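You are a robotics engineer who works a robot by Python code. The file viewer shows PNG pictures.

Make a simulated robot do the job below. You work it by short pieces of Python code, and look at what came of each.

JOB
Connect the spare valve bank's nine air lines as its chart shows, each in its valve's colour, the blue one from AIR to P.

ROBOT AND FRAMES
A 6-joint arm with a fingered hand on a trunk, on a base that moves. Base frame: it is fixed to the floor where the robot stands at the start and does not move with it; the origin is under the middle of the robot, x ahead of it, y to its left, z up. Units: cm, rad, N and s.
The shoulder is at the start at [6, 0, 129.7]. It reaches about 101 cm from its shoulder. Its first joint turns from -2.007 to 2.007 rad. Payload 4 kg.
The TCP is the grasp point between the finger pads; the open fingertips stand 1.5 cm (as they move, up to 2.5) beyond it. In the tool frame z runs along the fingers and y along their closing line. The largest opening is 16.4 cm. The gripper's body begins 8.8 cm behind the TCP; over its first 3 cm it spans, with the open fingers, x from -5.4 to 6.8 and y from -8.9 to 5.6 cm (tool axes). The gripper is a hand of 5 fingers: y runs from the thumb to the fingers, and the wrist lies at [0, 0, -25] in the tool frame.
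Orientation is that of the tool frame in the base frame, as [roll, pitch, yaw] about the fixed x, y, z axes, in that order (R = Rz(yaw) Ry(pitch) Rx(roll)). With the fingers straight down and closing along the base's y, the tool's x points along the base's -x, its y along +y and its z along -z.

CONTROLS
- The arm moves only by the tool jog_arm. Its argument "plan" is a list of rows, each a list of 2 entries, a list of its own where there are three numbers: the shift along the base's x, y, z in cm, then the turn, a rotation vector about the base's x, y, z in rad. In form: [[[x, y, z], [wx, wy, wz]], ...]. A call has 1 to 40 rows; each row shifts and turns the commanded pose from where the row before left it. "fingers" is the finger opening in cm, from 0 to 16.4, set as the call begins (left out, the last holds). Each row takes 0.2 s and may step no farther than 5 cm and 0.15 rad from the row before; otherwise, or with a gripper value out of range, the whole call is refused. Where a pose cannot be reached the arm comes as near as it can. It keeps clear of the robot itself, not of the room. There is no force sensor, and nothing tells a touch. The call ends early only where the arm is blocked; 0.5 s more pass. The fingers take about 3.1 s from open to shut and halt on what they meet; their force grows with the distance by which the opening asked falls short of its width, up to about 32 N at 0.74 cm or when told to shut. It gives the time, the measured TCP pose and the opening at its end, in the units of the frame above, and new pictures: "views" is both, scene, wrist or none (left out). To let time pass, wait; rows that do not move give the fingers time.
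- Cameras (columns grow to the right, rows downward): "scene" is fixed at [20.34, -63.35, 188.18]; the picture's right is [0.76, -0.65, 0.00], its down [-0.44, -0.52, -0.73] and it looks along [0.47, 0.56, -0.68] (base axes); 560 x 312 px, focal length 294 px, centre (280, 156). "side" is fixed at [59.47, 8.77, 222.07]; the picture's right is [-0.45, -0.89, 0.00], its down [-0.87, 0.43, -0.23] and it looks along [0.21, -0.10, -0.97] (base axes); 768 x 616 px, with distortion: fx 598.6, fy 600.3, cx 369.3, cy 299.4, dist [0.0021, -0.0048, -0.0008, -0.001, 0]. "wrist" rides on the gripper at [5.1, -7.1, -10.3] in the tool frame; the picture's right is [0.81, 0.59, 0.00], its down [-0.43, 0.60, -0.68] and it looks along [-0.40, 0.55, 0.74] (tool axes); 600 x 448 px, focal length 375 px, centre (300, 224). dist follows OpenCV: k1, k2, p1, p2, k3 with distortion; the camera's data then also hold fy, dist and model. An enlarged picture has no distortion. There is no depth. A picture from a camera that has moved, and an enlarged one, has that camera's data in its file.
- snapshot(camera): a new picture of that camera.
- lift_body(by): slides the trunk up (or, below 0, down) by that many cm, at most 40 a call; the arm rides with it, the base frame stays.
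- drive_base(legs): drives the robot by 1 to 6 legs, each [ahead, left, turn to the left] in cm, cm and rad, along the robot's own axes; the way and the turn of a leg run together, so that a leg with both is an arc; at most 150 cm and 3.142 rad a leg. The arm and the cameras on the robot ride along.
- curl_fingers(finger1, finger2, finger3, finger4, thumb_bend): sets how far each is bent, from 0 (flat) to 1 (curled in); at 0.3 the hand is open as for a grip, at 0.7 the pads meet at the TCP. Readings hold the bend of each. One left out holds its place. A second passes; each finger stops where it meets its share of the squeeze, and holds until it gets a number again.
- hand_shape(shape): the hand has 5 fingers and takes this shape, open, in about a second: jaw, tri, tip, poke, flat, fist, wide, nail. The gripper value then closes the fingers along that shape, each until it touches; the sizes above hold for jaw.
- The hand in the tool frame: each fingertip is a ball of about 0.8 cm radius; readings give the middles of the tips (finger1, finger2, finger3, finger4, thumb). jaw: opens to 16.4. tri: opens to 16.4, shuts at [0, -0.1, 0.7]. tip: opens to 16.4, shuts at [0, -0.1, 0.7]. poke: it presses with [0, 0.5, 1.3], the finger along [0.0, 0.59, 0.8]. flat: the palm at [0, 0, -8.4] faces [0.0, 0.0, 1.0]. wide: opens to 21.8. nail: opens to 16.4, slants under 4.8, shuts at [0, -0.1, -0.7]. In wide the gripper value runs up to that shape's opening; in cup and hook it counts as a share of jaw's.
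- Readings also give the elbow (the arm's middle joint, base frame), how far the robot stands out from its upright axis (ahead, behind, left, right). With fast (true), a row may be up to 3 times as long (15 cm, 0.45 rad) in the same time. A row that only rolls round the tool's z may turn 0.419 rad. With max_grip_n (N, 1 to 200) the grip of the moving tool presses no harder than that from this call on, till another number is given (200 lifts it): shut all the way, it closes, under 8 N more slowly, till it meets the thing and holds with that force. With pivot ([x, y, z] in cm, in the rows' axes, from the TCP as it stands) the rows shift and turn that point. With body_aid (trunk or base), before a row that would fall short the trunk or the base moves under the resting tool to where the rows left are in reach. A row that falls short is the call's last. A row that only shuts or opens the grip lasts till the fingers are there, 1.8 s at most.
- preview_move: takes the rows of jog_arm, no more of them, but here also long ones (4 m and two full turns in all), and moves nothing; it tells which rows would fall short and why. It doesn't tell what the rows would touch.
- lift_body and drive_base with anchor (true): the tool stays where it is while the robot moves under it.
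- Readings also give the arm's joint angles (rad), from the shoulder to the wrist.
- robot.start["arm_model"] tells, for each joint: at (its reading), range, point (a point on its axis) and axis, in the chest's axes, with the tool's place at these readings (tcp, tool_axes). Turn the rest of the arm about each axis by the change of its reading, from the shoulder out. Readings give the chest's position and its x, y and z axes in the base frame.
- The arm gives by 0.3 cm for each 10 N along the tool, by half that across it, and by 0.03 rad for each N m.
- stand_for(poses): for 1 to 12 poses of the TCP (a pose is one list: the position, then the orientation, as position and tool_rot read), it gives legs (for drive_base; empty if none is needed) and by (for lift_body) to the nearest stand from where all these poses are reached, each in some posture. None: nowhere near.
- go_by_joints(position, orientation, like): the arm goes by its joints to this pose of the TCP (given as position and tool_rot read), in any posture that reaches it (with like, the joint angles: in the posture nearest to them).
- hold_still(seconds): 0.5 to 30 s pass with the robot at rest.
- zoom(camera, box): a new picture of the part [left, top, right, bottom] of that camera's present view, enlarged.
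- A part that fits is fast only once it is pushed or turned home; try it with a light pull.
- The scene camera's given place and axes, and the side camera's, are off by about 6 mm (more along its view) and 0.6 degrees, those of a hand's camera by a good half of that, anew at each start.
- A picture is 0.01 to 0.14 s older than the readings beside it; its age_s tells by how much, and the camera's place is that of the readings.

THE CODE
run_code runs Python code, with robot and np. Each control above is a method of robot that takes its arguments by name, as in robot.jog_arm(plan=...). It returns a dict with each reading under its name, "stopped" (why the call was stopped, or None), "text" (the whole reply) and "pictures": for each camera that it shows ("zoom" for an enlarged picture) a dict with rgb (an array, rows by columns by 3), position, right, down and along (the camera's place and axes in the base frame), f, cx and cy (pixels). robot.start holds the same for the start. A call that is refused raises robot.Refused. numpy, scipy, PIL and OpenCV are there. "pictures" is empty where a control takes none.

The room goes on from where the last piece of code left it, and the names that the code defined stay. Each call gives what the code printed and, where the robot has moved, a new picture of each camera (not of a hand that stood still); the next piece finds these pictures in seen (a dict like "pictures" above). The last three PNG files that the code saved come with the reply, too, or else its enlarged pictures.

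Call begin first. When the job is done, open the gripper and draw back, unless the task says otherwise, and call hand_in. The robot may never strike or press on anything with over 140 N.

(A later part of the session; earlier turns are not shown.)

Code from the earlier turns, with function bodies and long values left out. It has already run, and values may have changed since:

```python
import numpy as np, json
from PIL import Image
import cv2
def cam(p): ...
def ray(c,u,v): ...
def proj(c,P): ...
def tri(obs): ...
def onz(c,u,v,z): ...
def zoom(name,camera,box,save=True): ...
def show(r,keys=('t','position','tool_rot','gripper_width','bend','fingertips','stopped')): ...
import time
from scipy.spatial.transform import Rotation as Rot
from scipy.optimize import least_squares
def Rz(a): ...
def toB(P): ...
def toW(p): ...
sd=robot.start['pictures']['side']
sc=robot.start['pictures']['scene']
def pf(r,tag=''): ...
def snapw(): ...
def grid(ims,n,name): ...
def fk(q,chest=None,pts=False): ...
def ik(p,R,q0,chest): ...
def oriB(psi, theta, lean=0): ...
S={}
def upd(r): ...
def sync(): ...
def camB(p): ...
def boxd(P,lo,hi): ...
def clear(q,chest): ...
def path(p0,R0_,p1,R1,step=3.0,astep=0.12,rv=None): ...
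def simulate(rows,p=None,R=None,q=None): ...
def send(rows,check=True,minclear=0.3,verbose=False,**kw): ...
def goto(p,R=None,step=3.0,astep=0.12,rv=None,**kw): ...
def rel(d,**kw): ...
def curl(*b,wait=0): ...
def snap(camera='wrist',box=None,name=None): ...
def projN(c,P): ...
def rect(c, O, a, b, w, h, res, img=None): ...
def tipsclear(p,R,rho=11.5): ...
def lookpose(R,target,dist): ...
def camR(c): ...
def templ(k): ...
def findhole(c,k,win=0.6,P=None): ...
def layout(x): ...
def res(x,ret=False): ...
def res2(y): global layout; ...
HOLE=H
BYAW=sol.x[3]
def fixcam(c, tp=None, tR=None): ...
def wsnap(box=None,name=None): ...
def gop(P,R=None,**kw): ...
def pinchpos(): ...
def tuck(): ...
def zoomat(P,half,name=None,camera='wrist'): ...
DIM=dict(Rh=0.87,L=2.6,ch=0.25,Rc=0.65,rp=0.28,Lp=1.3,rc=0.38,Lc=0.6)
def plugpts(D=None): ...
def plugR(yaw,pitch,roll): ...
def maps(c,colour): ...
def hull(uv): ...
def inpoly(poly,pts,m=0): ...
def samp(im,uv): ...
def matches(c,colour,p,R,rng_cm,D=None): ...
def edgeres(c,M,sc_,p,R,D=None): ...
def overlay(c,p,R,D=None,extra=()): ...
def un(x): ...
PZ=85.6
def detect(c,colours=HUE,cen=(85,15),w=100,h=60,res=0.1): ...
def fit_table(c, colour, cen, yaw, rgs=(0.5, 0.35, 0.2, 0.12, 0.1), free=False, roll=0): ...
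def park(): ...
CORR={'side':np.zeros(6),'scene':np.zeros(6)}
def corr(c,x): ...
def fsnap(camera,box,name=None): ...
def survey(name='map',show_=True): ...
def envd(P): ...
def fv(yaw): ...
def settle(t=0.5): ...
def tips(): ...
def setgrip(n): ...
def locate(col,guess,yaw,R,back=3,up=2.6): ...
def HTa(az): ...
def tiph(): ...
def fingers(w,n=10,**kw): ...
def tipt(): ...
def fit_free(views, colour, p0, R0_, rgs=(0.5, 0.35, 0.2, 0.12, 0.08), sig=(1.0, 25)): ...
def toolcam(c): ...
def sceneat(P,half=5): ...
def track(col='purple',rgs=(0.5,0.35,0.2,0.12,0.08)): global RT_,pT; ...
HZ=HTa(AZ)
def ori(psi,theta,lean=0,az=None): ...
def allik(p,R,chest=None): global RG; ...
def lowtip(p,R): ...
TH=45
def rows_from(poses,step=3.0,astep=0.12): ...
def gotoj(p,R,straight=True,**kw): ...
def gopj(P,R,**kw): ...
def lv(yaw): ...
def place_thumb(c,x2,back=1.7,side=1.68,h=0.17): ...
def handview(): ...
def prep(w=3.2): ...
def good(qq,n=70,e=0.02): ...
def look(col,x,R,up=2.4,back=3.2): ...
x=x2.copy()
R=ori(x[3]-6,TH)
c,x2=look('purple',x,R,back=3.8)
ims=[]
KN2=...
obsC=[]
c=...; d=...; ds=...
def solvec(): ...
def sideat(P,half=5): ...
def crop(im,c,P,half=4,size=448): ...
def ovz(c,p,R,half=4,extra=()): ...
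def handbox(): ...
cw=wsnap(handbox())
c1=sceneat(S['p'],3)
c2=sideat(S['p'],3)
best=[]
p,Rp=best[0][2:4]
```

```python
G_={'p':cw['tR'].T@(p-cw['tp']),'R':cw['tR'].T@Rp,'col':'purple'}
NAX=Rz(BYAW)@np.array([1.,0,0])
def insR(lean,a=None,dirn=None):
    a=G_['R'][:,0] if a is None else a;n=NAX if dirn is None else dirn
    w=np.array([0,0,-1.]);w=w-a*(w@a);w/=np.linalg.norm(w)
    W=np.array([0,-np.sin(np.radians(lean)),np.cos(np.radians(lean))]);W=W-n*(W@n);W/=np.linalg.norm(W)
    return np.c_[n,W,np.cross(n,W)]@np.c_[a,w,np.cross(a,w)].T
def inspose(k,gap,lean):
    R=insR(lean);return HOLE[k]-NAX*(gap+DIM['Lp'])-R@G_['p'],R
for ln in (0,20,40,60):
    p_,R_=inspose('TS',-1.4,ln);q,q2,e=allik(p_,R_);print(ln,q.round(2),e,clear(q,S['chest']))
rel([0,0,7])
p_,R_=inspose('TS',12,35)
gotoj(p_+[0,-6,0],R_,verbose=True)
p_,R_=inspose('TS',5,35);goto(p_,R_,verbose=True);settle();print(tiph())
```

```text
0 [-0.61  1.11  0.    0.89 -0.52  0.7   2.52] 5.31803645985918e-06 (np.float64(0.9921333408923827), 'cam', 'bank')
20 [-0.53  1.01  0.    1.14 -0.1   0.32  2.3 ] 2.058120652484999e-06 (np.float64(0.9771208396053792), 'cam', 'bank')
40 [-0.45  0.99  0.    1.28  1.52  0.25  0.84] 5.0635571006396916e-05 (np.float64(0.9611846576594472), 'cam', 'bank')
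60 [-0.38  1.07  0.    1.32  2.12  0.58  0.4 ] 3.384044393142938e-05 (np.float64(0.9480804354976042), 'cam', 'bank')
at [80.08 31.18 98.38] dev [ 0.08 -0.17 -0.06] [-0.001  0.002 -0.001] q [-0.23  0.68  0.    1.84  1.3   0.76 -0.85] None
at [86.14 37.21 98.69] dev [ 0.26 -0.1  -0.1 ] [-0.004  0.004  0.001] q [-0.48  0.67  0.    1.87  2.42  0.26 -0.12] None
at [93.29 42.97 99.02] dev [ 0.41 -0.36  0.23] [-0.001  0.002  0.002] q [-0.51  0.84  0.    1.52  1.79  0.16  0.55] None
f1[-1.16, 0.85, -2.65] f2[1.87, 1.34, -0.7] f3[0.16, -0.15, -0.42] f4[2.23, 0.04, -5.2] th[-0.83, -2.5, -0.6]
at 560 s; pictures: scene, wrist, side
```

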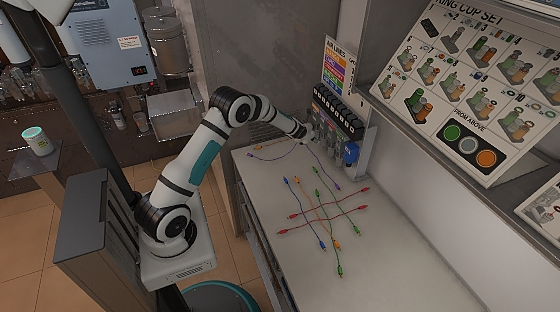

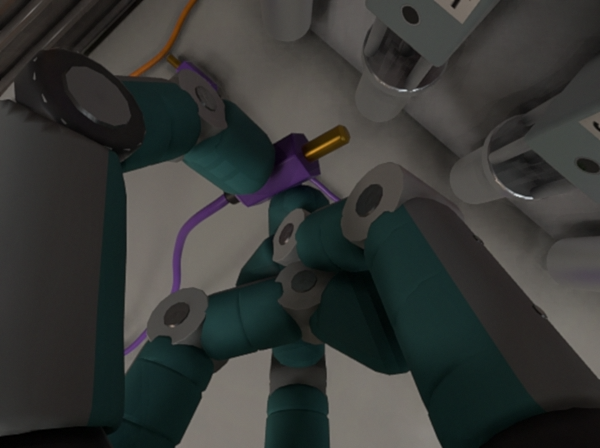

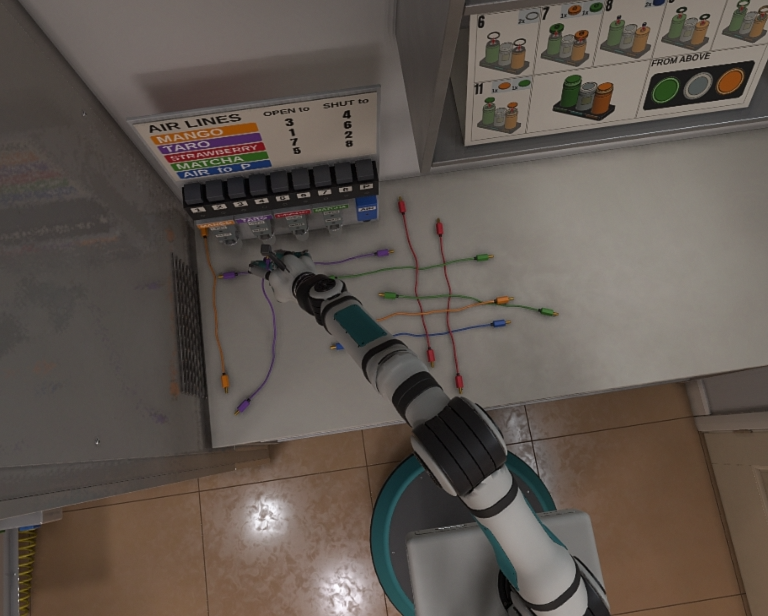

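```python
sync();rel([-7,-3,0])
R=ori(-50,45)
gopj([84,41,96],R,verbose=True)
gop([84,41,87.3],R,step=1.5,verbose=True);print(tips().round(1).tolist())
curl(None,None,0.55,None,0.55,wait=1);print(tiph(),(S['p']-S['cp']).round(2))
rel([-2,2,6]);rel([-6,-8,8]);prep(3.0)
park_=gopj([72,-15,104],ori(-60,40));survey();
```

```text
at [84.95 40.07 97.24] dev [-0.19  0.04 -0.12] [0.    0.005 0.002] q [-0.41  1.    0.    1.13  0.57  1.08 -1.73] None
at [83.73 40.19 95.91] dev [-0.41  0.13 -0.05] [ 0.002 -0.006  0.   ] q [-0.85  1.12  0.    1.06 -0.83  1.24 -2.91] None
at [83.83 40.26 87.22] dev [-0.3   0.21 -0.04] [-0.001 -0.006 -0.002] q [-0.85  1.3   0.    0.95 -0.85  1.2  -2.85] None
[[81.4, 41.8, 88.3], [83.3, 38.8, 89.0], [83.9, 40.7, 87.6], [82.4, 41.8, 92.5], [84.9, 42.5, 87.2]]
f1[-1.2, 0.9, -2.75] f2[1.87, 1.34, -0.7] f3[-0.85, 2.72, 0.49] f4[2.23, 0.04, -5.2] th[-1.08, -3.34, 0.45] [-0.3   0.2  -0.03]
Traceback (most recent call last):
  File "code54", line 7, in <module>
    rel([-2,2,6]);rel([-6,-8,8]);prep(3.0)
    ~~~^^^^^^^^^^
  File "code11", line 57, in rel
    def rel(d,**kw): return goto(S['cp']+np.array(d,float),**kw)
                            ~~~~^^^^^^^^^^^^^^^^^^^^^^^^^^^^^^^^
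  File "code11", line 56, in goto
    return send(path(S['cp'],S['cR'],np.array(p,float),R,step,astep,rv),**kw)
  File "code11", line 44, in send
    raise RuntimeError('plan refused: '+str({k:s[k] for k in('q','err','jump','clear','j6')}))
RuntimeError: plan refused: {'q': array([-0.885,  1.185,  0.   ,  1.005, -0.819,  1.257, -2.882]), 'err': np.float64(3.3335348751215525e-06), 'jump': np.float64(0.04027329396362722), 'clear': (np.float64(-1.097565513412981), 'wrist', 'wall'), 'j6': np.float64(1.2156111736872786)}
at 581 s; pictures: scene, wrist, side
```

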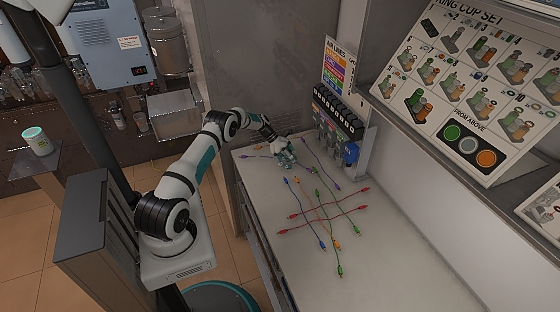

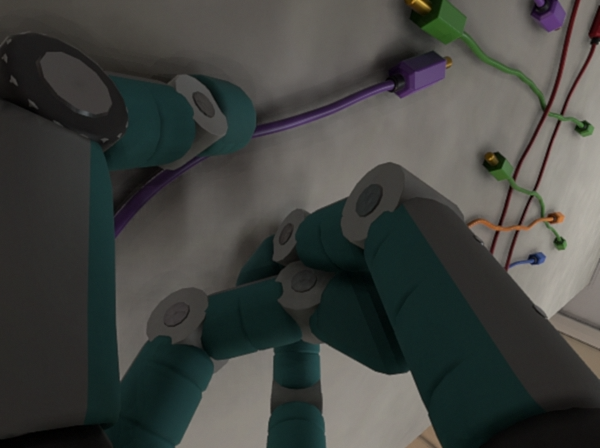

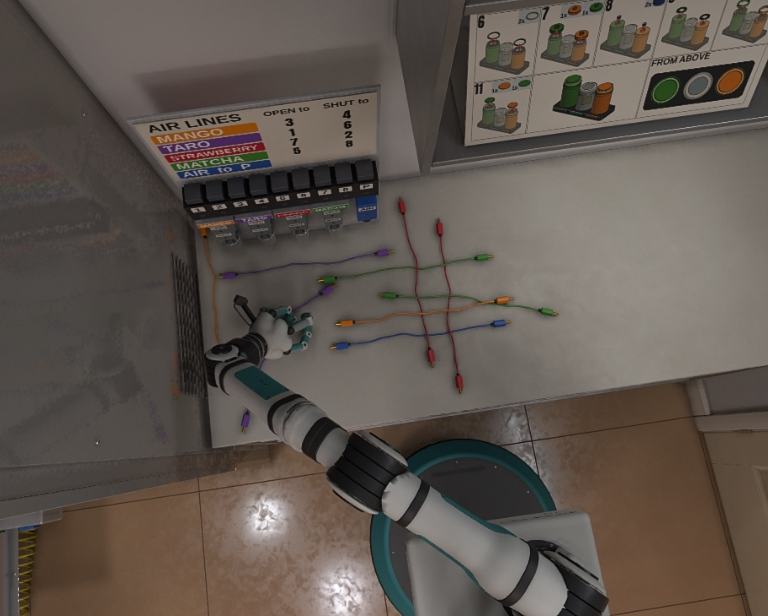

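```python
sync();rel([0,-2,6],minclear=-0.2);rel([-4,-8,8]);prep(3.0)
def park(): 
    if S['cp'][2]<99: rel([0,0,99-S['cp'][2]])
    gopj([72,-22,104],ori(-80,35))
park();survey();
```

```text
f1[-1.31, 0.98, -2.72] f2[1.86, 1.4, -0.69] f3[-0.72, 2.25, -0.76] f4[2.15, 0.12, -5.12] th[-0.72, -2.15, -0.71] [0.89, 0.68, 0.69, 1.0, 0.56]
Traceback (most recent call last):
  File "code55", line 6, in <module>
    park();survey();
    ~~~~^^
  File "code55", line 5, in park
    gopj([72,-22,104],ori(-80,35))
    ~~~~^^^^^^^^^^^^^^^^^^^^^^^^^^
  File "code47", line 16, in gopj
    def gopj(P,R,**kw): return gotoj(np.array(P,float)-R@PINT,R,**kw)
                               ~~~~~^^^^^^^^^^^^^^^^^^^^^^^^^^^^^^^^^
  File "code47", line 8, in gotoj
    if e>1e-3 or np.any(q1<RG[:,0]-1e-6) or np.any(q1>RG[:,1]+1e-6): raise RuntimeError('no ik %s %s'%(q1.round(2),e))
                                                                     ^^^^^^^^^^^^^^^^^^^^^^^^^^^^^^^^^^^^^^^^^^^^^^^^^
RuntimeError: no ik [ 0.25  0.35  0.    2.12 -1.01  0.66 -3.06] 8.946711231004974e-05
at 601 s; pictures: scene, wrist, side
```

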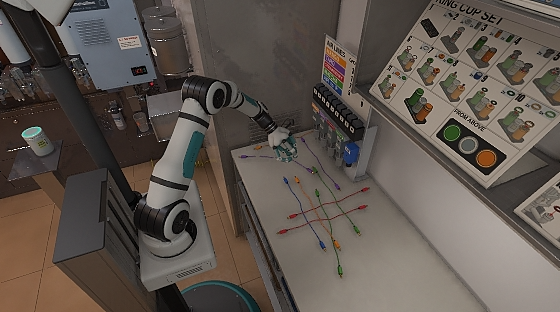

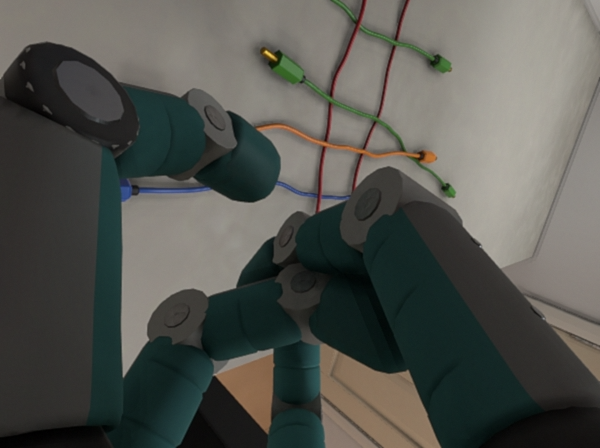

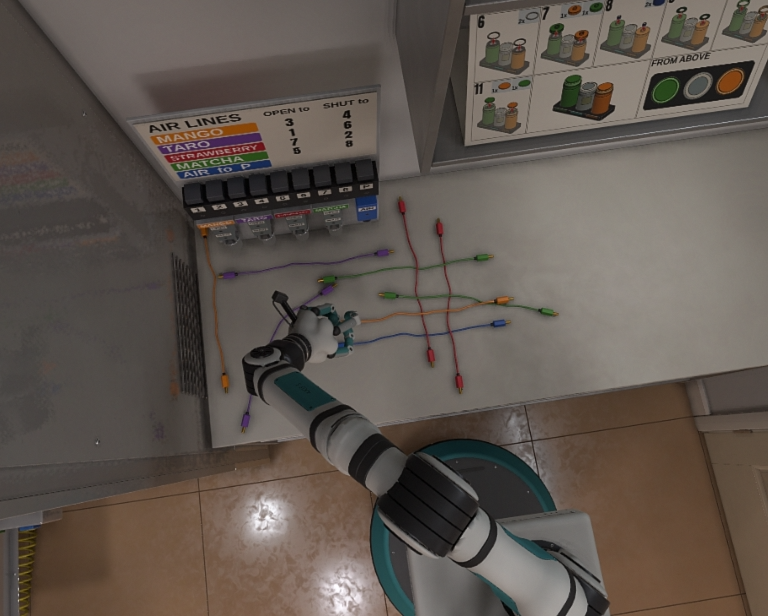

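```python
def park(): 
    if S['cp'][2]<99: rel([0,0,99-S['cp'][2]])
    gopj([70,-24,104],ori(-130,25))
park();survey();
```

```text
0 blue [76.25 32.41] 89.9 (159, 0.012)
1 blue [76.23 -6.82] -89.8 (153, 0.012)
2 green [92.34 33.38] 89.4 (158, 0.014)
3 green [86.71 19.71] 75.9 (159, 0.013)
4 green [92.34 -5.9 ] -90.5 (155, 0.011)
5 green [ 76.85 -18.15] -110.8 (157, 0.011)
6 orange [70.68 58.26] -177.7 (162, 0.014)
7 orange [81.42 30.62] 87.6 (162, 0.022)
8 orange [81.6  -8.64] -88.7 (152, 0.014)
9 purple [96.64 56.56] 90.1 (157, 0.009)
10 purple [61.41 54.96] 160.5 (163, 0.01)
11 purple [90.34 31.54] -63.9 (157, 0.014)
12 purple [96.93 17.26] -89.0 (157, 0.013)
13 red [109.03  12.31] 1.2 (148, 0.01)
14 red [69.79 11.3 ] -179.3 (160, 0.014)
15 red [63.03  6.  ] 178.4 (162, 0.012)
16 red [102.23   4.15] -3.2 (148, 0.011)
at 606 s; pictures: scene, wrist, side, map.png
```

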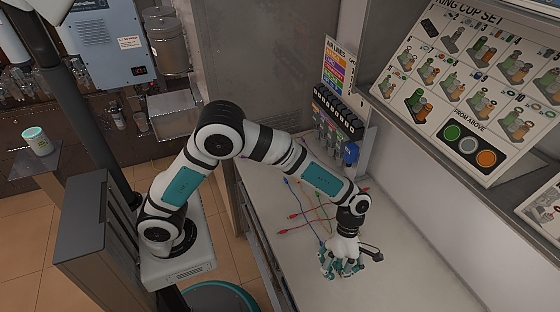

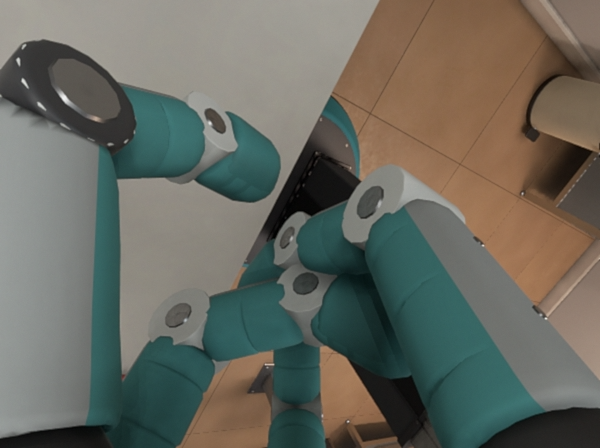

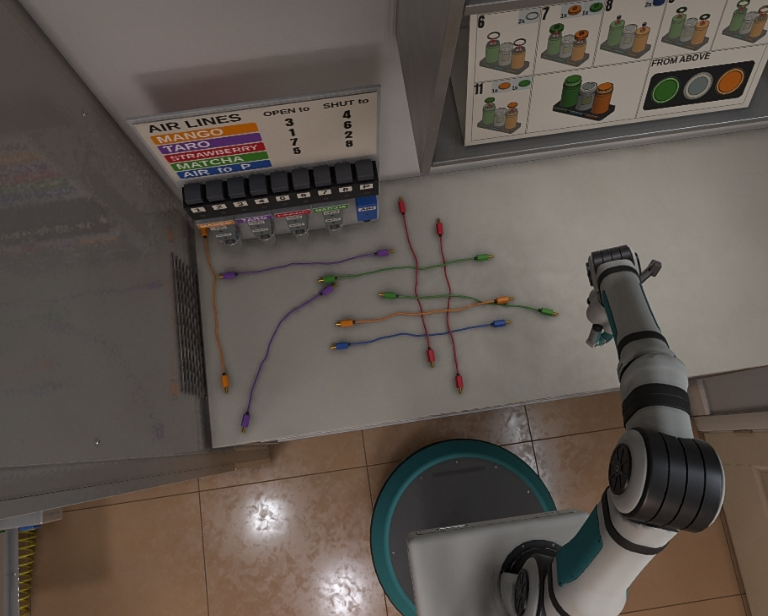

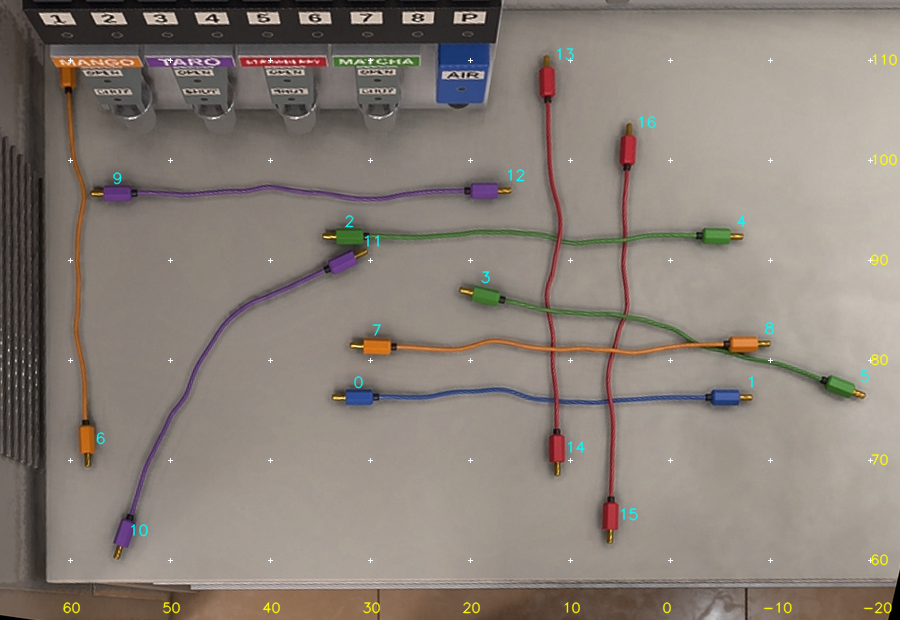

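```python
PINT=HZ@np.array([-0.5,0,-0.35])
def P_(i): return S['plugs'][i][1].copy()
x=P_(5);x[3]=(x[3]+180)%360-180;col='green'
R=ori(x[3]+4,45,5)
gopj(x[:3]-3.8*fv(x[3])+[0,0,10],R,verbose=True)
c,x2=look(col,x,R,back=3.8)
def place(c,x2,back=1.75,h=0.3,side=0):
    want=x2[:3]-back*fv(x2[3])+side*lv(x2[3])+[0,0,h]
    return want-(c['tp']+c['tR']@PINT)
d=place(c,x2);print(d)
rel([d[0],d[1],0]);rel([0,0,d[2]],step=0.7,verbose=True);setgrip(14);print(tiph(),tips()[[2,4]].round(2).tolist())
assert np.linalg.norm(S['p']-S['cp'])<0.55
def handview(): return toolcam(snap('wrist',handbox()))
def track(rgs=(0.6,0.4,0.25,0.12,0.08),keep=True):
    c=handview();best=[]
    for rv in ([0,0,0],[0,.3,0],[0,-.3,0],[0,0,.25],[0,0,-.25],[.5,0,0]):
        dR=Rot.from_rotvec(rv).as_matrix();R0_=G_['R']@dR;p0=G_['p']+1.5*(R0_[:,0]-G_['R'][:,0])
        p,Rp,qq=fit_free([c],G_['col'],p0,R0_,rgs);M,s_=matches(c,G_['col'],p,Rp,0.08)
        r=np.abs(edgeres(c,M,s_,p,Rp));best.append(((r<0.015).sum(),p,Rp,qq))
    best.sort(key=lambda b:-b[0]);n,p,Rp,qq=best[0]
    a=Rp[:,0]@HZ;print('   plug(u,r,s)',(p@HZ).round(2),a.round(2),'alpha',round(np.degrees(np.arccos(a[2]))),n,qq)
    if n>25: G_['p'],G_['R']=p,Rp
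    ims.append(overlay(c,p,Rp));return n
G_={'p':S['R'].T@(x2[:3]-S['p']),'R':S['R'].T@plugR(*x2[3:]),'col':col}
ims=[];track()
for k in range(2):
    curl(None,0.8,0.8,None,0.8,wait=1.5);print(tiph(),S['r']['bend'],S['p'].round(2));track()
for dz in (0.8,4):
    rel([0,0,dz],step=0.4);r=settle();print(tiph());track()
grid(ims+[sceneat(S['p'])['rgb']],3,'o.png')
```

```text
at [ 78.1  -15.32  95.72] dev [ 0.08 -0.15  0.01] [ 0.001 -0.003 -0.004] q [-0.    0.79  0.    1.72 -0.92  1.07 -2.48] None
look [  76.83  -18.21   85.53 -110.58    1.62    0.88] (114, 0.005)
[-0.651 -1.867 -2.235]
at [ 77.34 -17.09  86.03] dev [-0.02 -0.06  0.16] [ 0.003 -0.001 -0.003] q [ 0.03  1.    0.    1.65 -1.    0.97 -2.36] None
f1[-1.22, 0.92, -2.66] f2[1.86, 1.4, -0.69] f3[-0.48, 2.18, -0.92] f4[2.22, 0.04, -5.26] th[-0.72, -2.15, -0.71] [[75.53, -15.51, 86.15], [79.69, -16.75, 86.21]]
   plug(u,r,s) [0.5  0.23 1.16] [0.73 0.05 0.68] alpha 47 103 ([113], 0.006)
f1[-1.22, 0.92, -2.66] f2[0.91, 0.72, -0.37] f3[-0.52, 1.43, -0.48] f4[2.22, 0.04, -5.26] th[-0.28, -1.15, -0.06] [0.89, 0.72, 0.71, 1.0, 0.69] [ 77.39 -17.16  86.3 ]
   plug(u,r,s) [0.43 0.33 1.36] [0.73 0.06 0.68] alpha 47 70 ([78], 0.006)
f1[-1.22, 0.92, -2.66] f2[1.1, 0.79, -0.29] f3[-0.36, 1.51, -0.33] f4[2.22, 0.04, -5.26] th[-0.31, -0.87, -0.02] [0.89, 0.71, 0.71, 1.0, 0.7] [ 77.32 -17.02  86.27]
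   plug(u,r,s) [0.55 0.26 1.42] [ 0.72 -0.06  0.69] alpha 46 73 ([76], 0.005)
f1[-1.22, 0.92, -2.66] f2[0.85, 0.77, -0.36] f3[-0.57, 1.55, -0.25] f4[2.22, 0.04, -5.26] th[-0.23, -0.82, -0.06]
   plug(u,r,s) [0.27 0.37 1.52] [ 0.67 -0.05  0.74] alpha 43 63 ([67], 0.004)
f1[-1.22, 0.92, -2.66] f2[0.81, 0.8, -0.28] f3[-0.46, 1.64, -0.19] f4[2.22, 0.04, -5.26] th[-0.23, -0.77, -0.13]
   plug(u,r,s) [0.21 0.64 2.13] [0.68 0.09 0.73] alpha 43 45 ([75], 0.011)
at 622 s; pictures: scene, wrist, side, look.png, o.png
```

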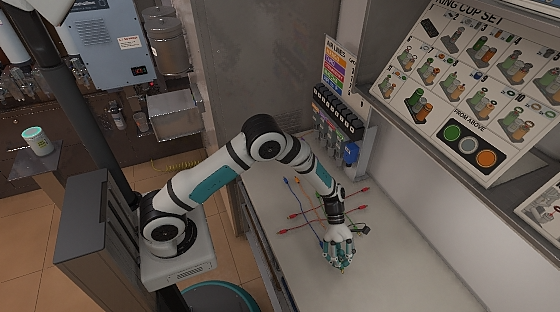

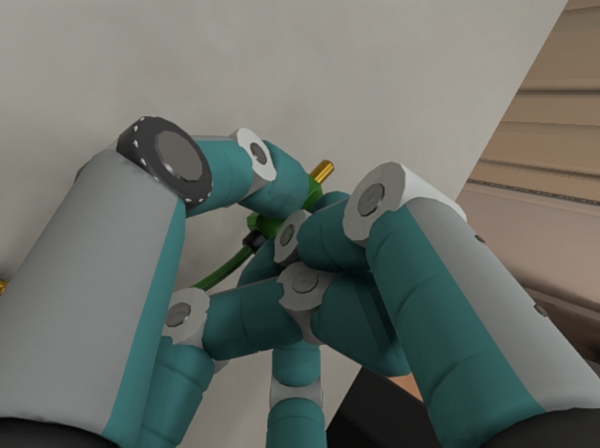

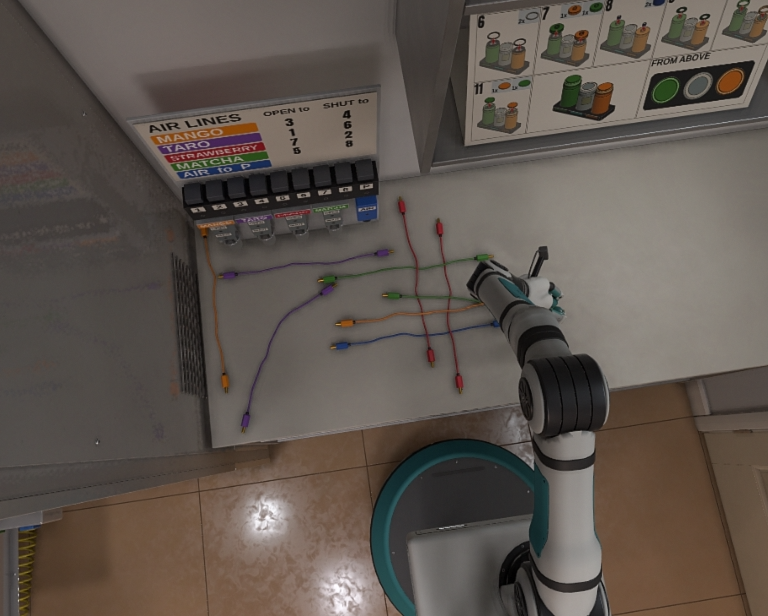

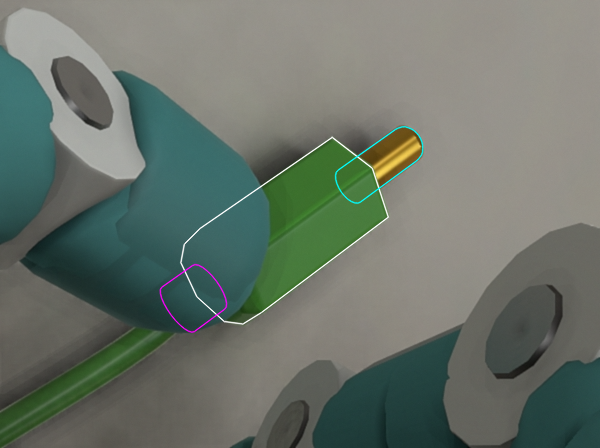

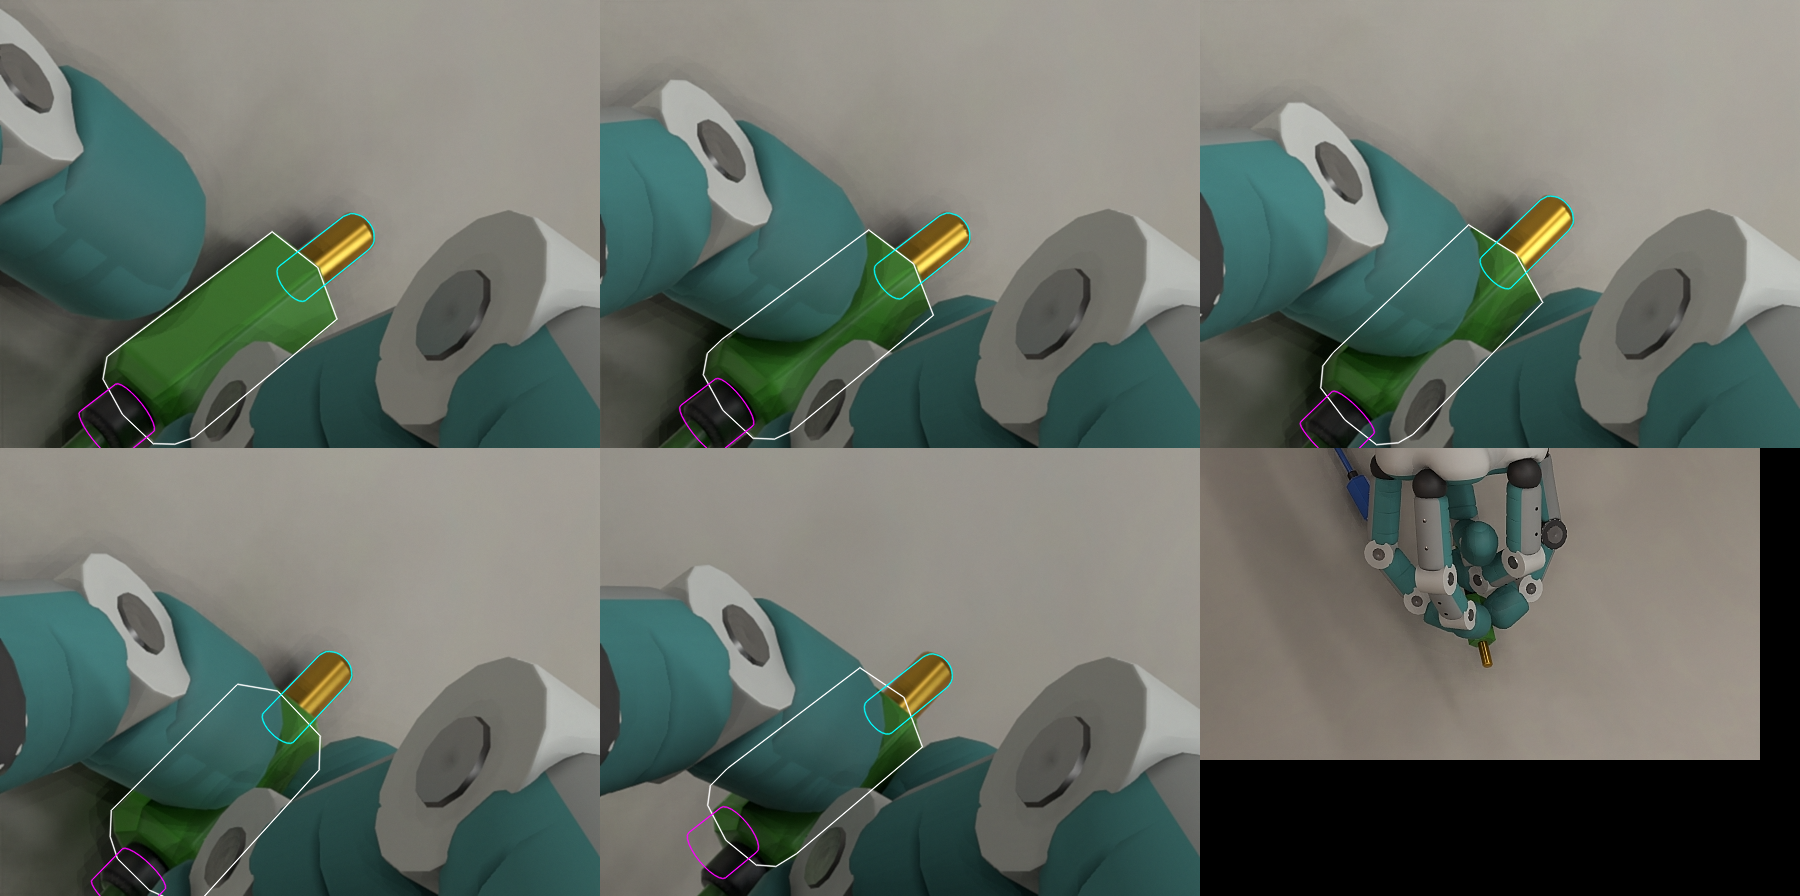

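```python
def shiftcam(c,d):
    e=dict(c);e['position']=c['position']+d;return e
def fit_multi(cw,others,col,p0,R0_,rgs=(0.5,0.3,0.18,0.1,0.08),sw=0.08,sig=(1.0,25)):
    # cw wrist camera (its place is uncertain by sw); returns p,R in bank frame and wrist shift
    x=np.zeros(9);un=lambda x:(p0+x[:3],R0_@Rot.from_rotvec(x[3:6]).as_matrix())
    views=[cw]+others
    for c in views: maps(c,col)
    for rg in rgs:
        p,R=un(x);Ms=[matches(c,col,p-(x[6:] if i==0 else 0),R,rg) for i,c in enumerate(views)]
        def f(x):
            p,R=un(x)
            return np.concatenate([edgeres(c,M,s_,p-(x[6:] if i==0 else 0),R)/(0.03 if i==0 else 0.05) for i,(c,(M,s_)) in enumerate(zip(views,Ms))]+[x[:3]/sig[0],x[3:6]/np.radians(sig[1]),x[6:]/sw*3])
        x=least_squares(f,x,loss='cauchy',f_scale=rg/0.1,max_nfev=30).x
    p,R=un(x);sc_=[]
    for i,c in enumerate(views):
        pp=p-(x[6:] if i==0 else 0);M,s_=matches(c,col,pp,R,0.08);sc_.append(int((np.abs(edgeres(c,M,s_,pp,R))<(0.02 if i==0 else 0.035)).sum()))
    return p,R,x[6:],sc_
def measure(multi=True,cw=None,sw=0.08,name='o.png',use=('scene','side')):
    cw=wsnap(handbox()) if cw is None else cw
    p0=cw['tp']+cw['tR']@G_['p'];R0_=cw['tR']@G_['R']
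    oth=[sceneat(p0,3) if u=='scene' else sideat(p0,3) for u in use];best=[]
    starts=[[0,0,0]]+([[0,.3,0],[0,-.3,0],[0,0,.25],[0,0,-.25],[.5,0,0]] if multi else [])
    for rv in starts:
        R1=R0_@Rot.from_rotvec(rv).as_matrix();p1=p0+1.5*(R1[:,0]-R0_[:,0])
        best.append(fit_multi(cw,oth,G_['col'],p1,R1,sw=sw) if multi else fit_multi(cw,oth,G_['col'],p1,R1,rgs=(0.35,0.2,0.12,0.08),sw=sw))
    best.sort(key=lambda b:-sum(b[3]));p,R,dw,sc_=best[0]
    pt=cw['tR'].T@(p-dw-cw['tp']);Rt=cw['tR'].T@R;a=Rt[:,0]@HZ
    print('measure: face',p.round(2),'axis',R[:,0].round(3),'| hand',(pt@HZ).round(2),a.round(2),'alpha',round(np.degrees(np.arccos(a[2]))),sc_,dw.round(2))
    G_.update(p=pt,R=Rt,pw=p,Rw=R,score=sc_)
    G_['ims']=[ovz(cw,p-dw,R)]+[ovz(c,p,R) for c in oth]
    if name: grid(G_['ims'],3,name)
    return p,R
t0=time.time();measure();print(time.time()-t0);i1=G_['ims']
rel([0,0,8]);settle(3);print(tiph());measure();grid(i1+G_['ims'],3,'o.png')
```

```text
measure: face [ 76.7  -18.29  89.54] axis [-0.286 -0.956 -0.067] | hand [0.26 0.52 1.78] [0.66 0.   0.75] alpha 41 [61, 84, 15] [ 0.17 -0.01  0.  ]
10.243500709533691
f1[-1.22, 0.92, -2.66] f2[0.81, 0.8, -0.28] f3[-0.6, 1.61, -0.2] f4[2.22, 0.04, -5.26] th[-0.29, -0.84, -0.08]
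measure: face [ 76.59 -18.25  97.67] axis [-0.249 -0.966 -0.074] | hand [0.28 0.48 1.66] [ 0.65 -0.04  0.76] alpha 41 [57, 89, 8] [-0.    0.01 -0.01]
at 626 s; pictures: scene, wrist, side, o.png
```

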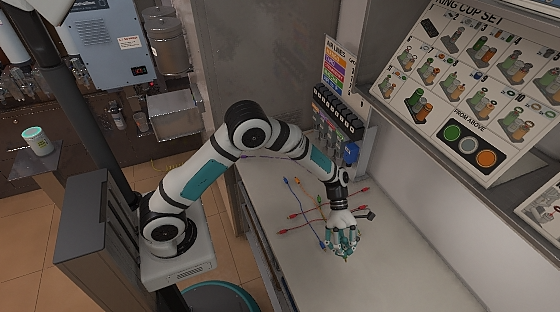

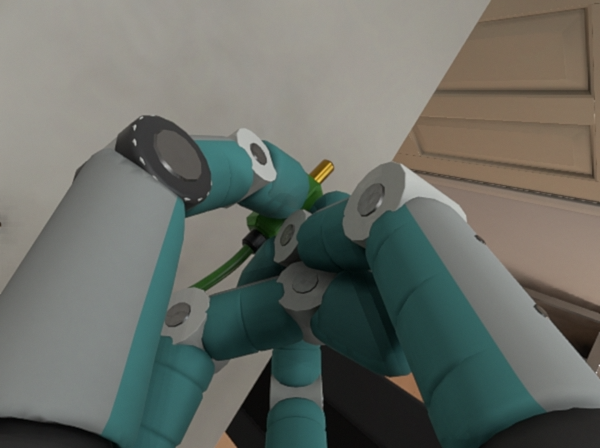

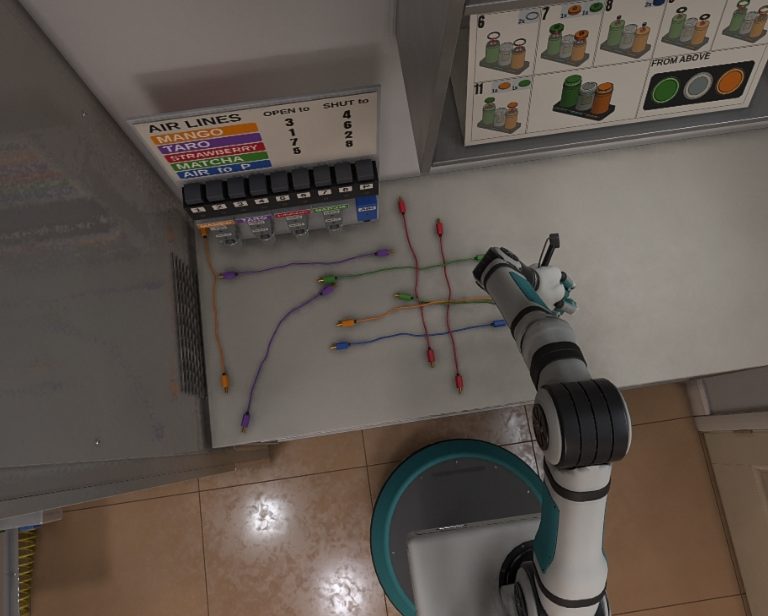

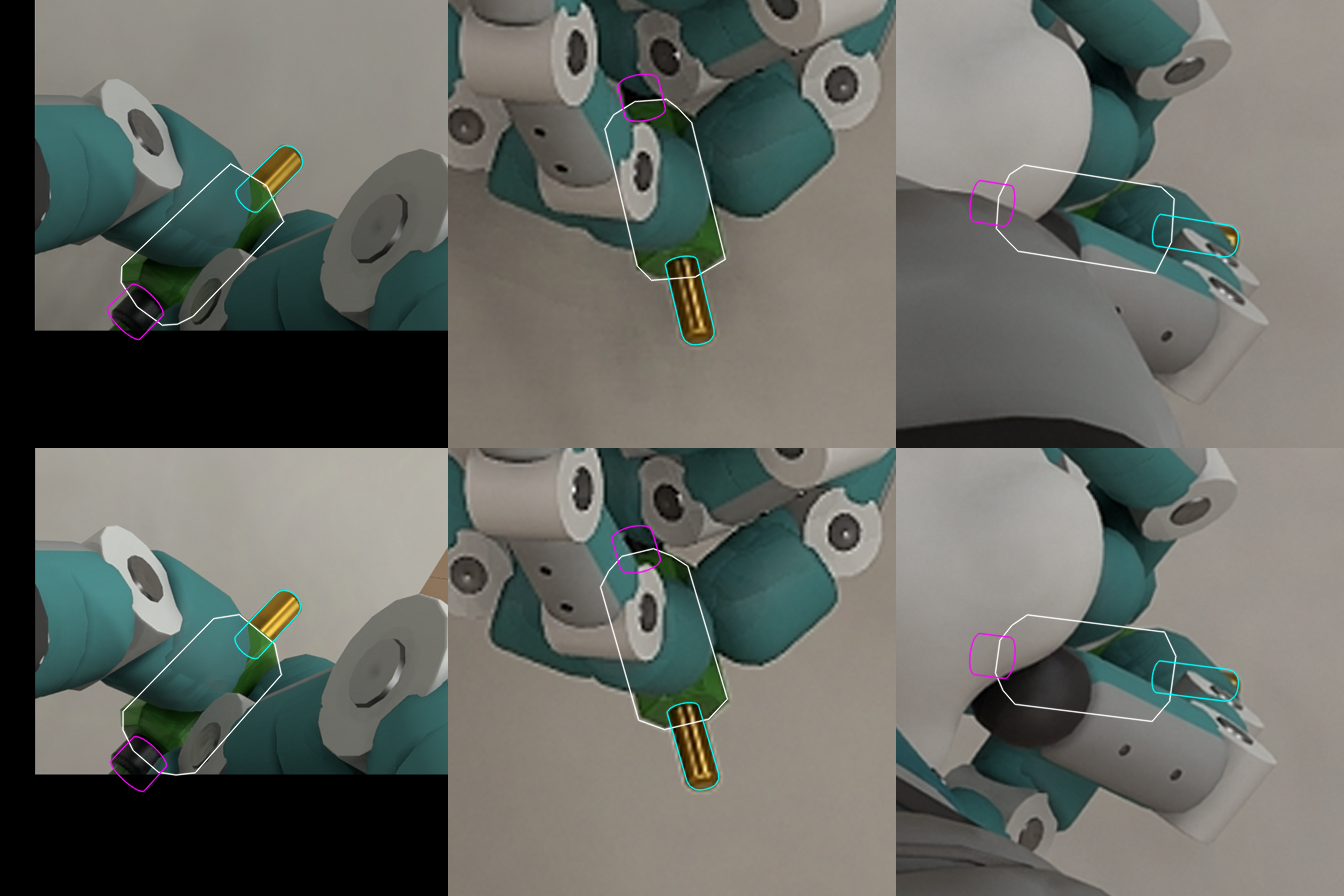

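```python
for ln in (0,10,20,40):
    p_,R_=inspose('GS',-1.4,ln);q,q2,e=allik(p_,R_);print(ln,q.round(2),e,clear(q,S['chest']))
    p_,R_=inspose('GS',8,ln);q,q2,e=allik(p_,R_);print('   ',q.round(2))
gopj([73,-8,108],ori(-90,49),verbose=True)
gopj([73,10,112],ori(-55,49),verbose=True)
```

```text
0 [-0.48  0.84  0.    1.51 -1.62  0.35 -3.03] 1.563012644328471e-07 (np.float64(3.9318613970895315), 'palm', 'bank')
    [-0.56  0.67  0.    1.84 -1.91  0.43 -2.66]
10 [-0.43  0.81  0.    1.57 -2.    0.23 -2.55] 4.875811302071604e-07 (np.float64(3.927186264009234), 'palm', 'bank')
    [-0.51  0.65  0.    1.89 -2.29  0.36 -2.19]
20 [-0.39  0.8   0.    1.61 -2.77  0.2  -1.7 ] 1.4669381177533233e-06 (np.float64(3.927506012302868), 'palm', 'bank')
    [-0.46  0.64  0.    1.93 -2.77  0.36 -1.63]
40 [-0.3   0.82  0.    1.67  2.69  0.43 -0.68] 5.119801387284363e-08 (np.float64(3.9142780747637405), 'palm', 'bank')
    [-0.36  0.67  0.    1.99  2.89  0.58 -0.86]
at [ 72.74  -8.51 108.47] dev [-0.26  0.08  0.32] [-0.001 -0.002  0.   ] q [-0.18  0.4   0.    2.02 -0.95  1.15 -2.67] None
at [ 73.33   9.61 111.88] dev [-0.01  0.1  -0.27] [ 0.001 -0.002 -0.003] q [-0.57  0.24  0.    2.15 -1.05  1.05 -2.8 ] None
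at 629 s; pictures: scene, wrist, side
```

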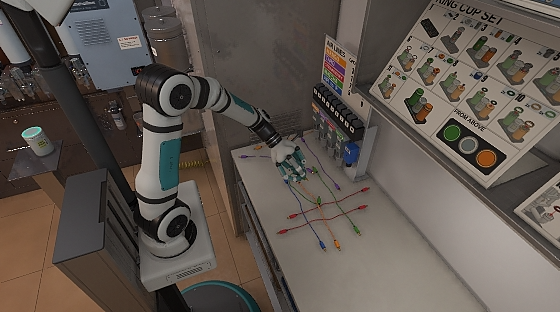

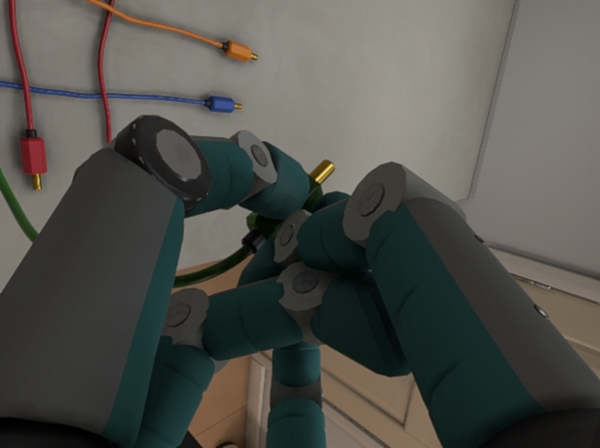

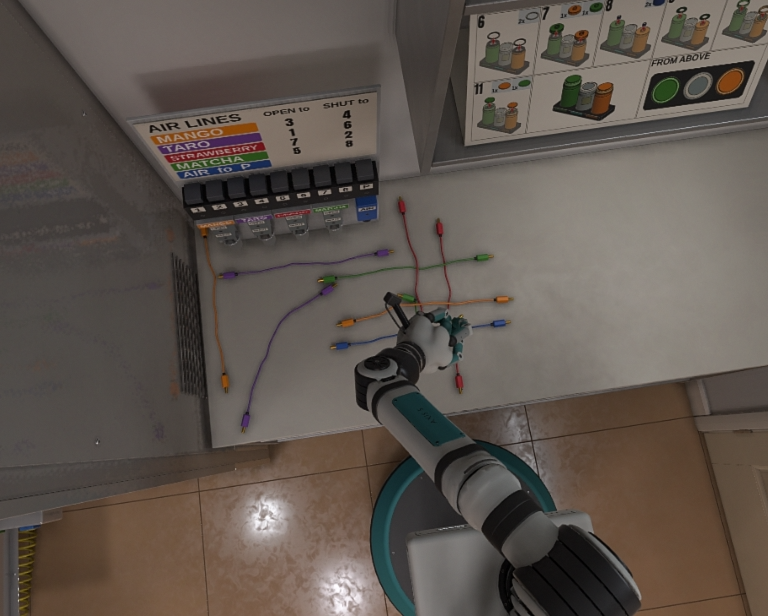

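```python
gop([68,-4,112],ori(-70,49),verbose=True)
gop([66,-12,114],ori(-80,49),step=2,verbose=True)
ims=[fsnap('scene',[250,140,400,260])['rgb']]
gopj([72,8,114],ori(-45,49,5),verbose=True)
p_,R_=inspose('GS',14,12);gotoj(p_+[0,-3,8],R_,verbose=True)
p_,R_=inspose('GS',4,12);goto(p_,R_,verbose=True);settle();print(tiph())
measure(multi=False)
```

```text
at [ 68.13  -4.55 112.2 ] dev [-0.08  0.01  0.05] [ 0.     0.005 -0.002] q [-0.31  0.1   0.    2.33 -1.07  1.03 -2.76] None
at [ 66.18 -12.66 114.16] dev [ 0.07 -0.08  0.01] [0.003 0.    0.004] q [-0.11  0.04  0.    2.33 -1.06  1.04 -2.83] None
at [ 72.29   7.72 114.11] dev [-0.12  0.15 -0.04] [ 0.001  0.001 -0.005] q [-0.53  0.04  0.    2.34 -1.2   0.87 -2.8 ] None
at [ 83.82  26.19 108.29] dev [-0.15  0.02 -0.04] [-0.003 -0.001 -0.004] q [-0.5   0.34  0.    2.14 -2.22  0.31 -2.25] None
at [ 93.64  29.21 100.35] dev [-0.33  0.01  0.02] [-0.003 -0.001 -0.005] q [-0.46  0.7   0.    1.78 -2.32  0.3  -2.17] None
f1[-1.22, 0.92, -2.66] f2[0.81, 0.8, -0.28] f3[-0.6, 1.61, -0.2] f4[2.22, 0.04, -5.26] th[-0.29, -0.76, -0.11]
measure: face [95.13 28.99 99.47] axis [ 0.998 -0.049 -0.029] | hand [0.37 0.39 1.62] [0.64 0.02 0.77] alpha 40 [54, 3, 55] [-0.12 -0.   -0.  ]
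at 640 s; pictures: scene, wrist, side, o.png
```

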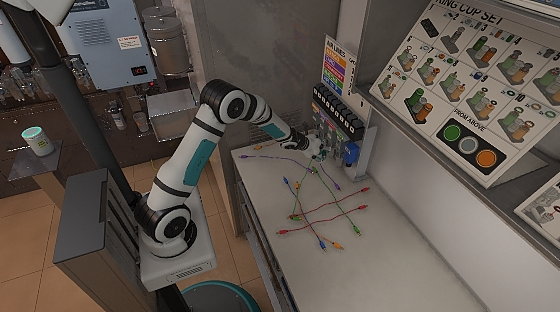

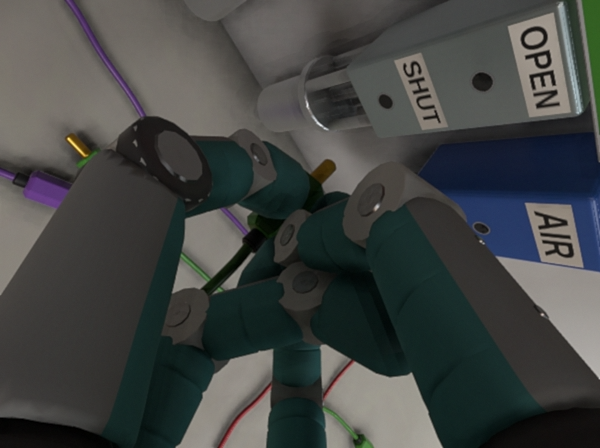

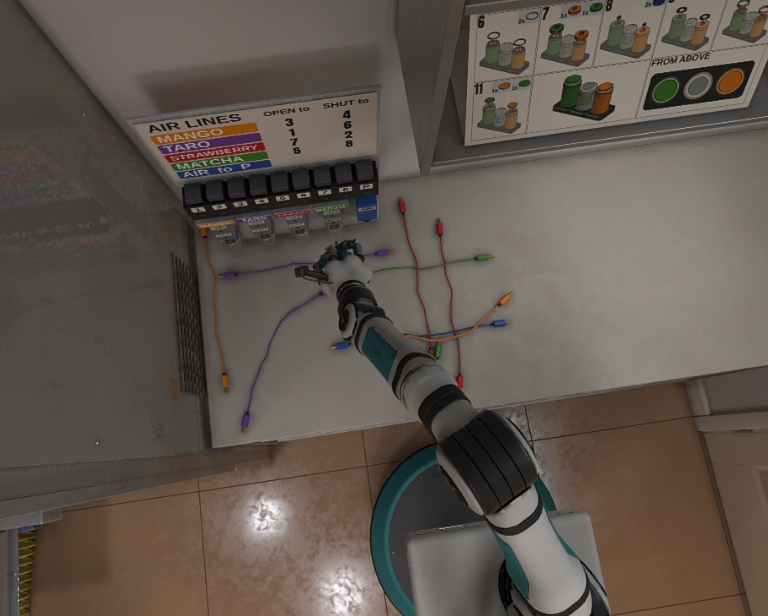

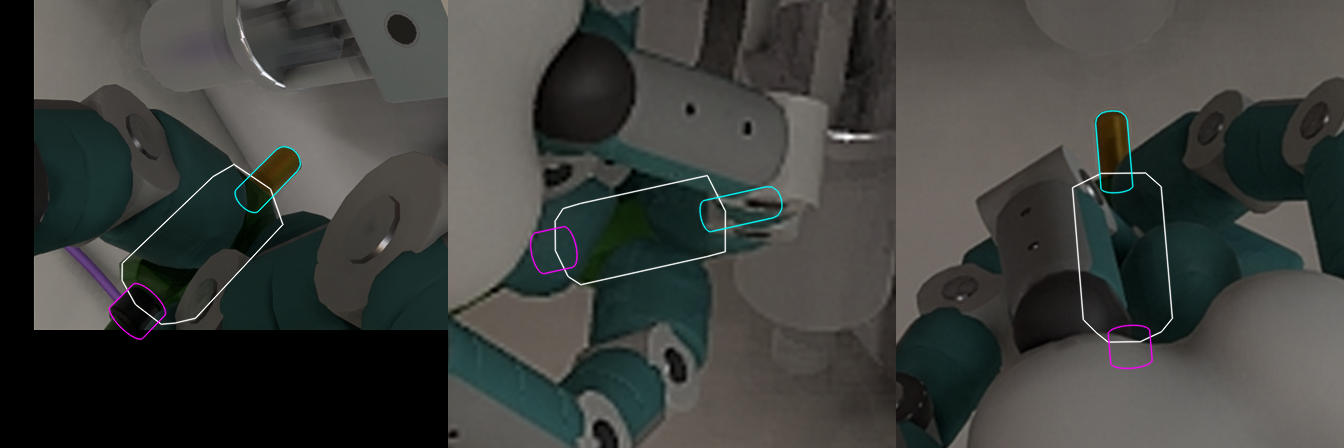

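```python
def bankcam(box=None,prior=0.1,verbose=False):
    full=wsnap();cw=wsnap(box or handbox());ob=[]
    cw.update({k:full[k] for k in('position','right','down','along','tp','tR')})
    for c,wt in ((full,0.025),(cw,0.012)):
        for k in HOLE:
            if k in DONE: continue
            f=findhole(c,k,0.45)
            if f and f[1]>0.85: ob.append((c,k,f[0],wt))
    if not ob: print('no holes');return cw,0.08
    f=lambda d:np.r_[np.concatenate([(projN(shiftcam(c,d),HOLE[k])[0]-uv)*projN(c,HOLE[k])[1]/c['f']/wt for c,k,uv,wt in ob]),d/prior]
    so=least_squares(f,np.zeros(3),loss='soft_l1');d=so.x
    if verbose: print('holes',[k for c,k,_,_ in ob],d.round(2),np.abs(so.fun[:-3]).max().round(1))
    cw=shiftcam(cw,d);cw['tp']=cw['tp']+d
    return cw,(0.03 if len(ob)>1 else 0.06)
DONE={}
def tipw(): return G_['pw']+G_['Rw'][:,0]*DIM['Lp']
def meas_at(k,name='o.png',multi=False):
    cw,sw=bankcam(verbose=True);measure(multi=multi,cw=cw,sw=sw,name=name)
    e=tipw()-HOLE[k];print('  tip-hole',e.round(2));return e
k='GS'
e=meas_at(k);rel([-1.5-e[0],-e[1],-e[2]],step=1);settle()
e=meas_at(k);i1=G_['ims'];rel([-0.5-e[0],-e[1],-e[2]],step=0.5);settle()
e=meas_at(k);grid(i1+G_['ims'],3,'o.png')
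```

```text
holes ['GO', 'GS', 'AIR', 'GS'] [-0.08 -0.07 -0.02] 0.3
measure: face [95.09 28.97 99.55] axis [ 0.999 -0.041 -0.031] | hand [0.39 0.33 1.51] [0.63 0.01 0.77] alpha 39 [52, 3, 56] [ 0.  0. -0.]
  tip-hole [-4.31 -0.02  0.14]
holes ['GO', 'GS', 'GS'] [-0.09 -0.14 -0.01] 0.3
measure: face [97.93 28.94 99.46] axis [ 0.997 -0.075 -0.025] | hand [0.39 0.27 1.49] [0.64 0.05 0.76] alpha 40 [48, 4, 55] [0. 0. 0.]
  tip-hole [-1.47 -0.09  0.06]
holes ['GO', 'GS', 'GS'] [-0.06 -0.05 -0.05] 0.5
measure: face [98.95 29.05 99.44] axis [ 0.999 -0.049 -0.025] | hand [0.39 0.3  1.49] [0.64 0.02 0.77] alpha 40 [52, 2, 53] [0.   0.01 0.  ]
  tip-hole [-0.45  0.05  0.04]
at 643 s; pictures: scene, wrist, side, o.png
```

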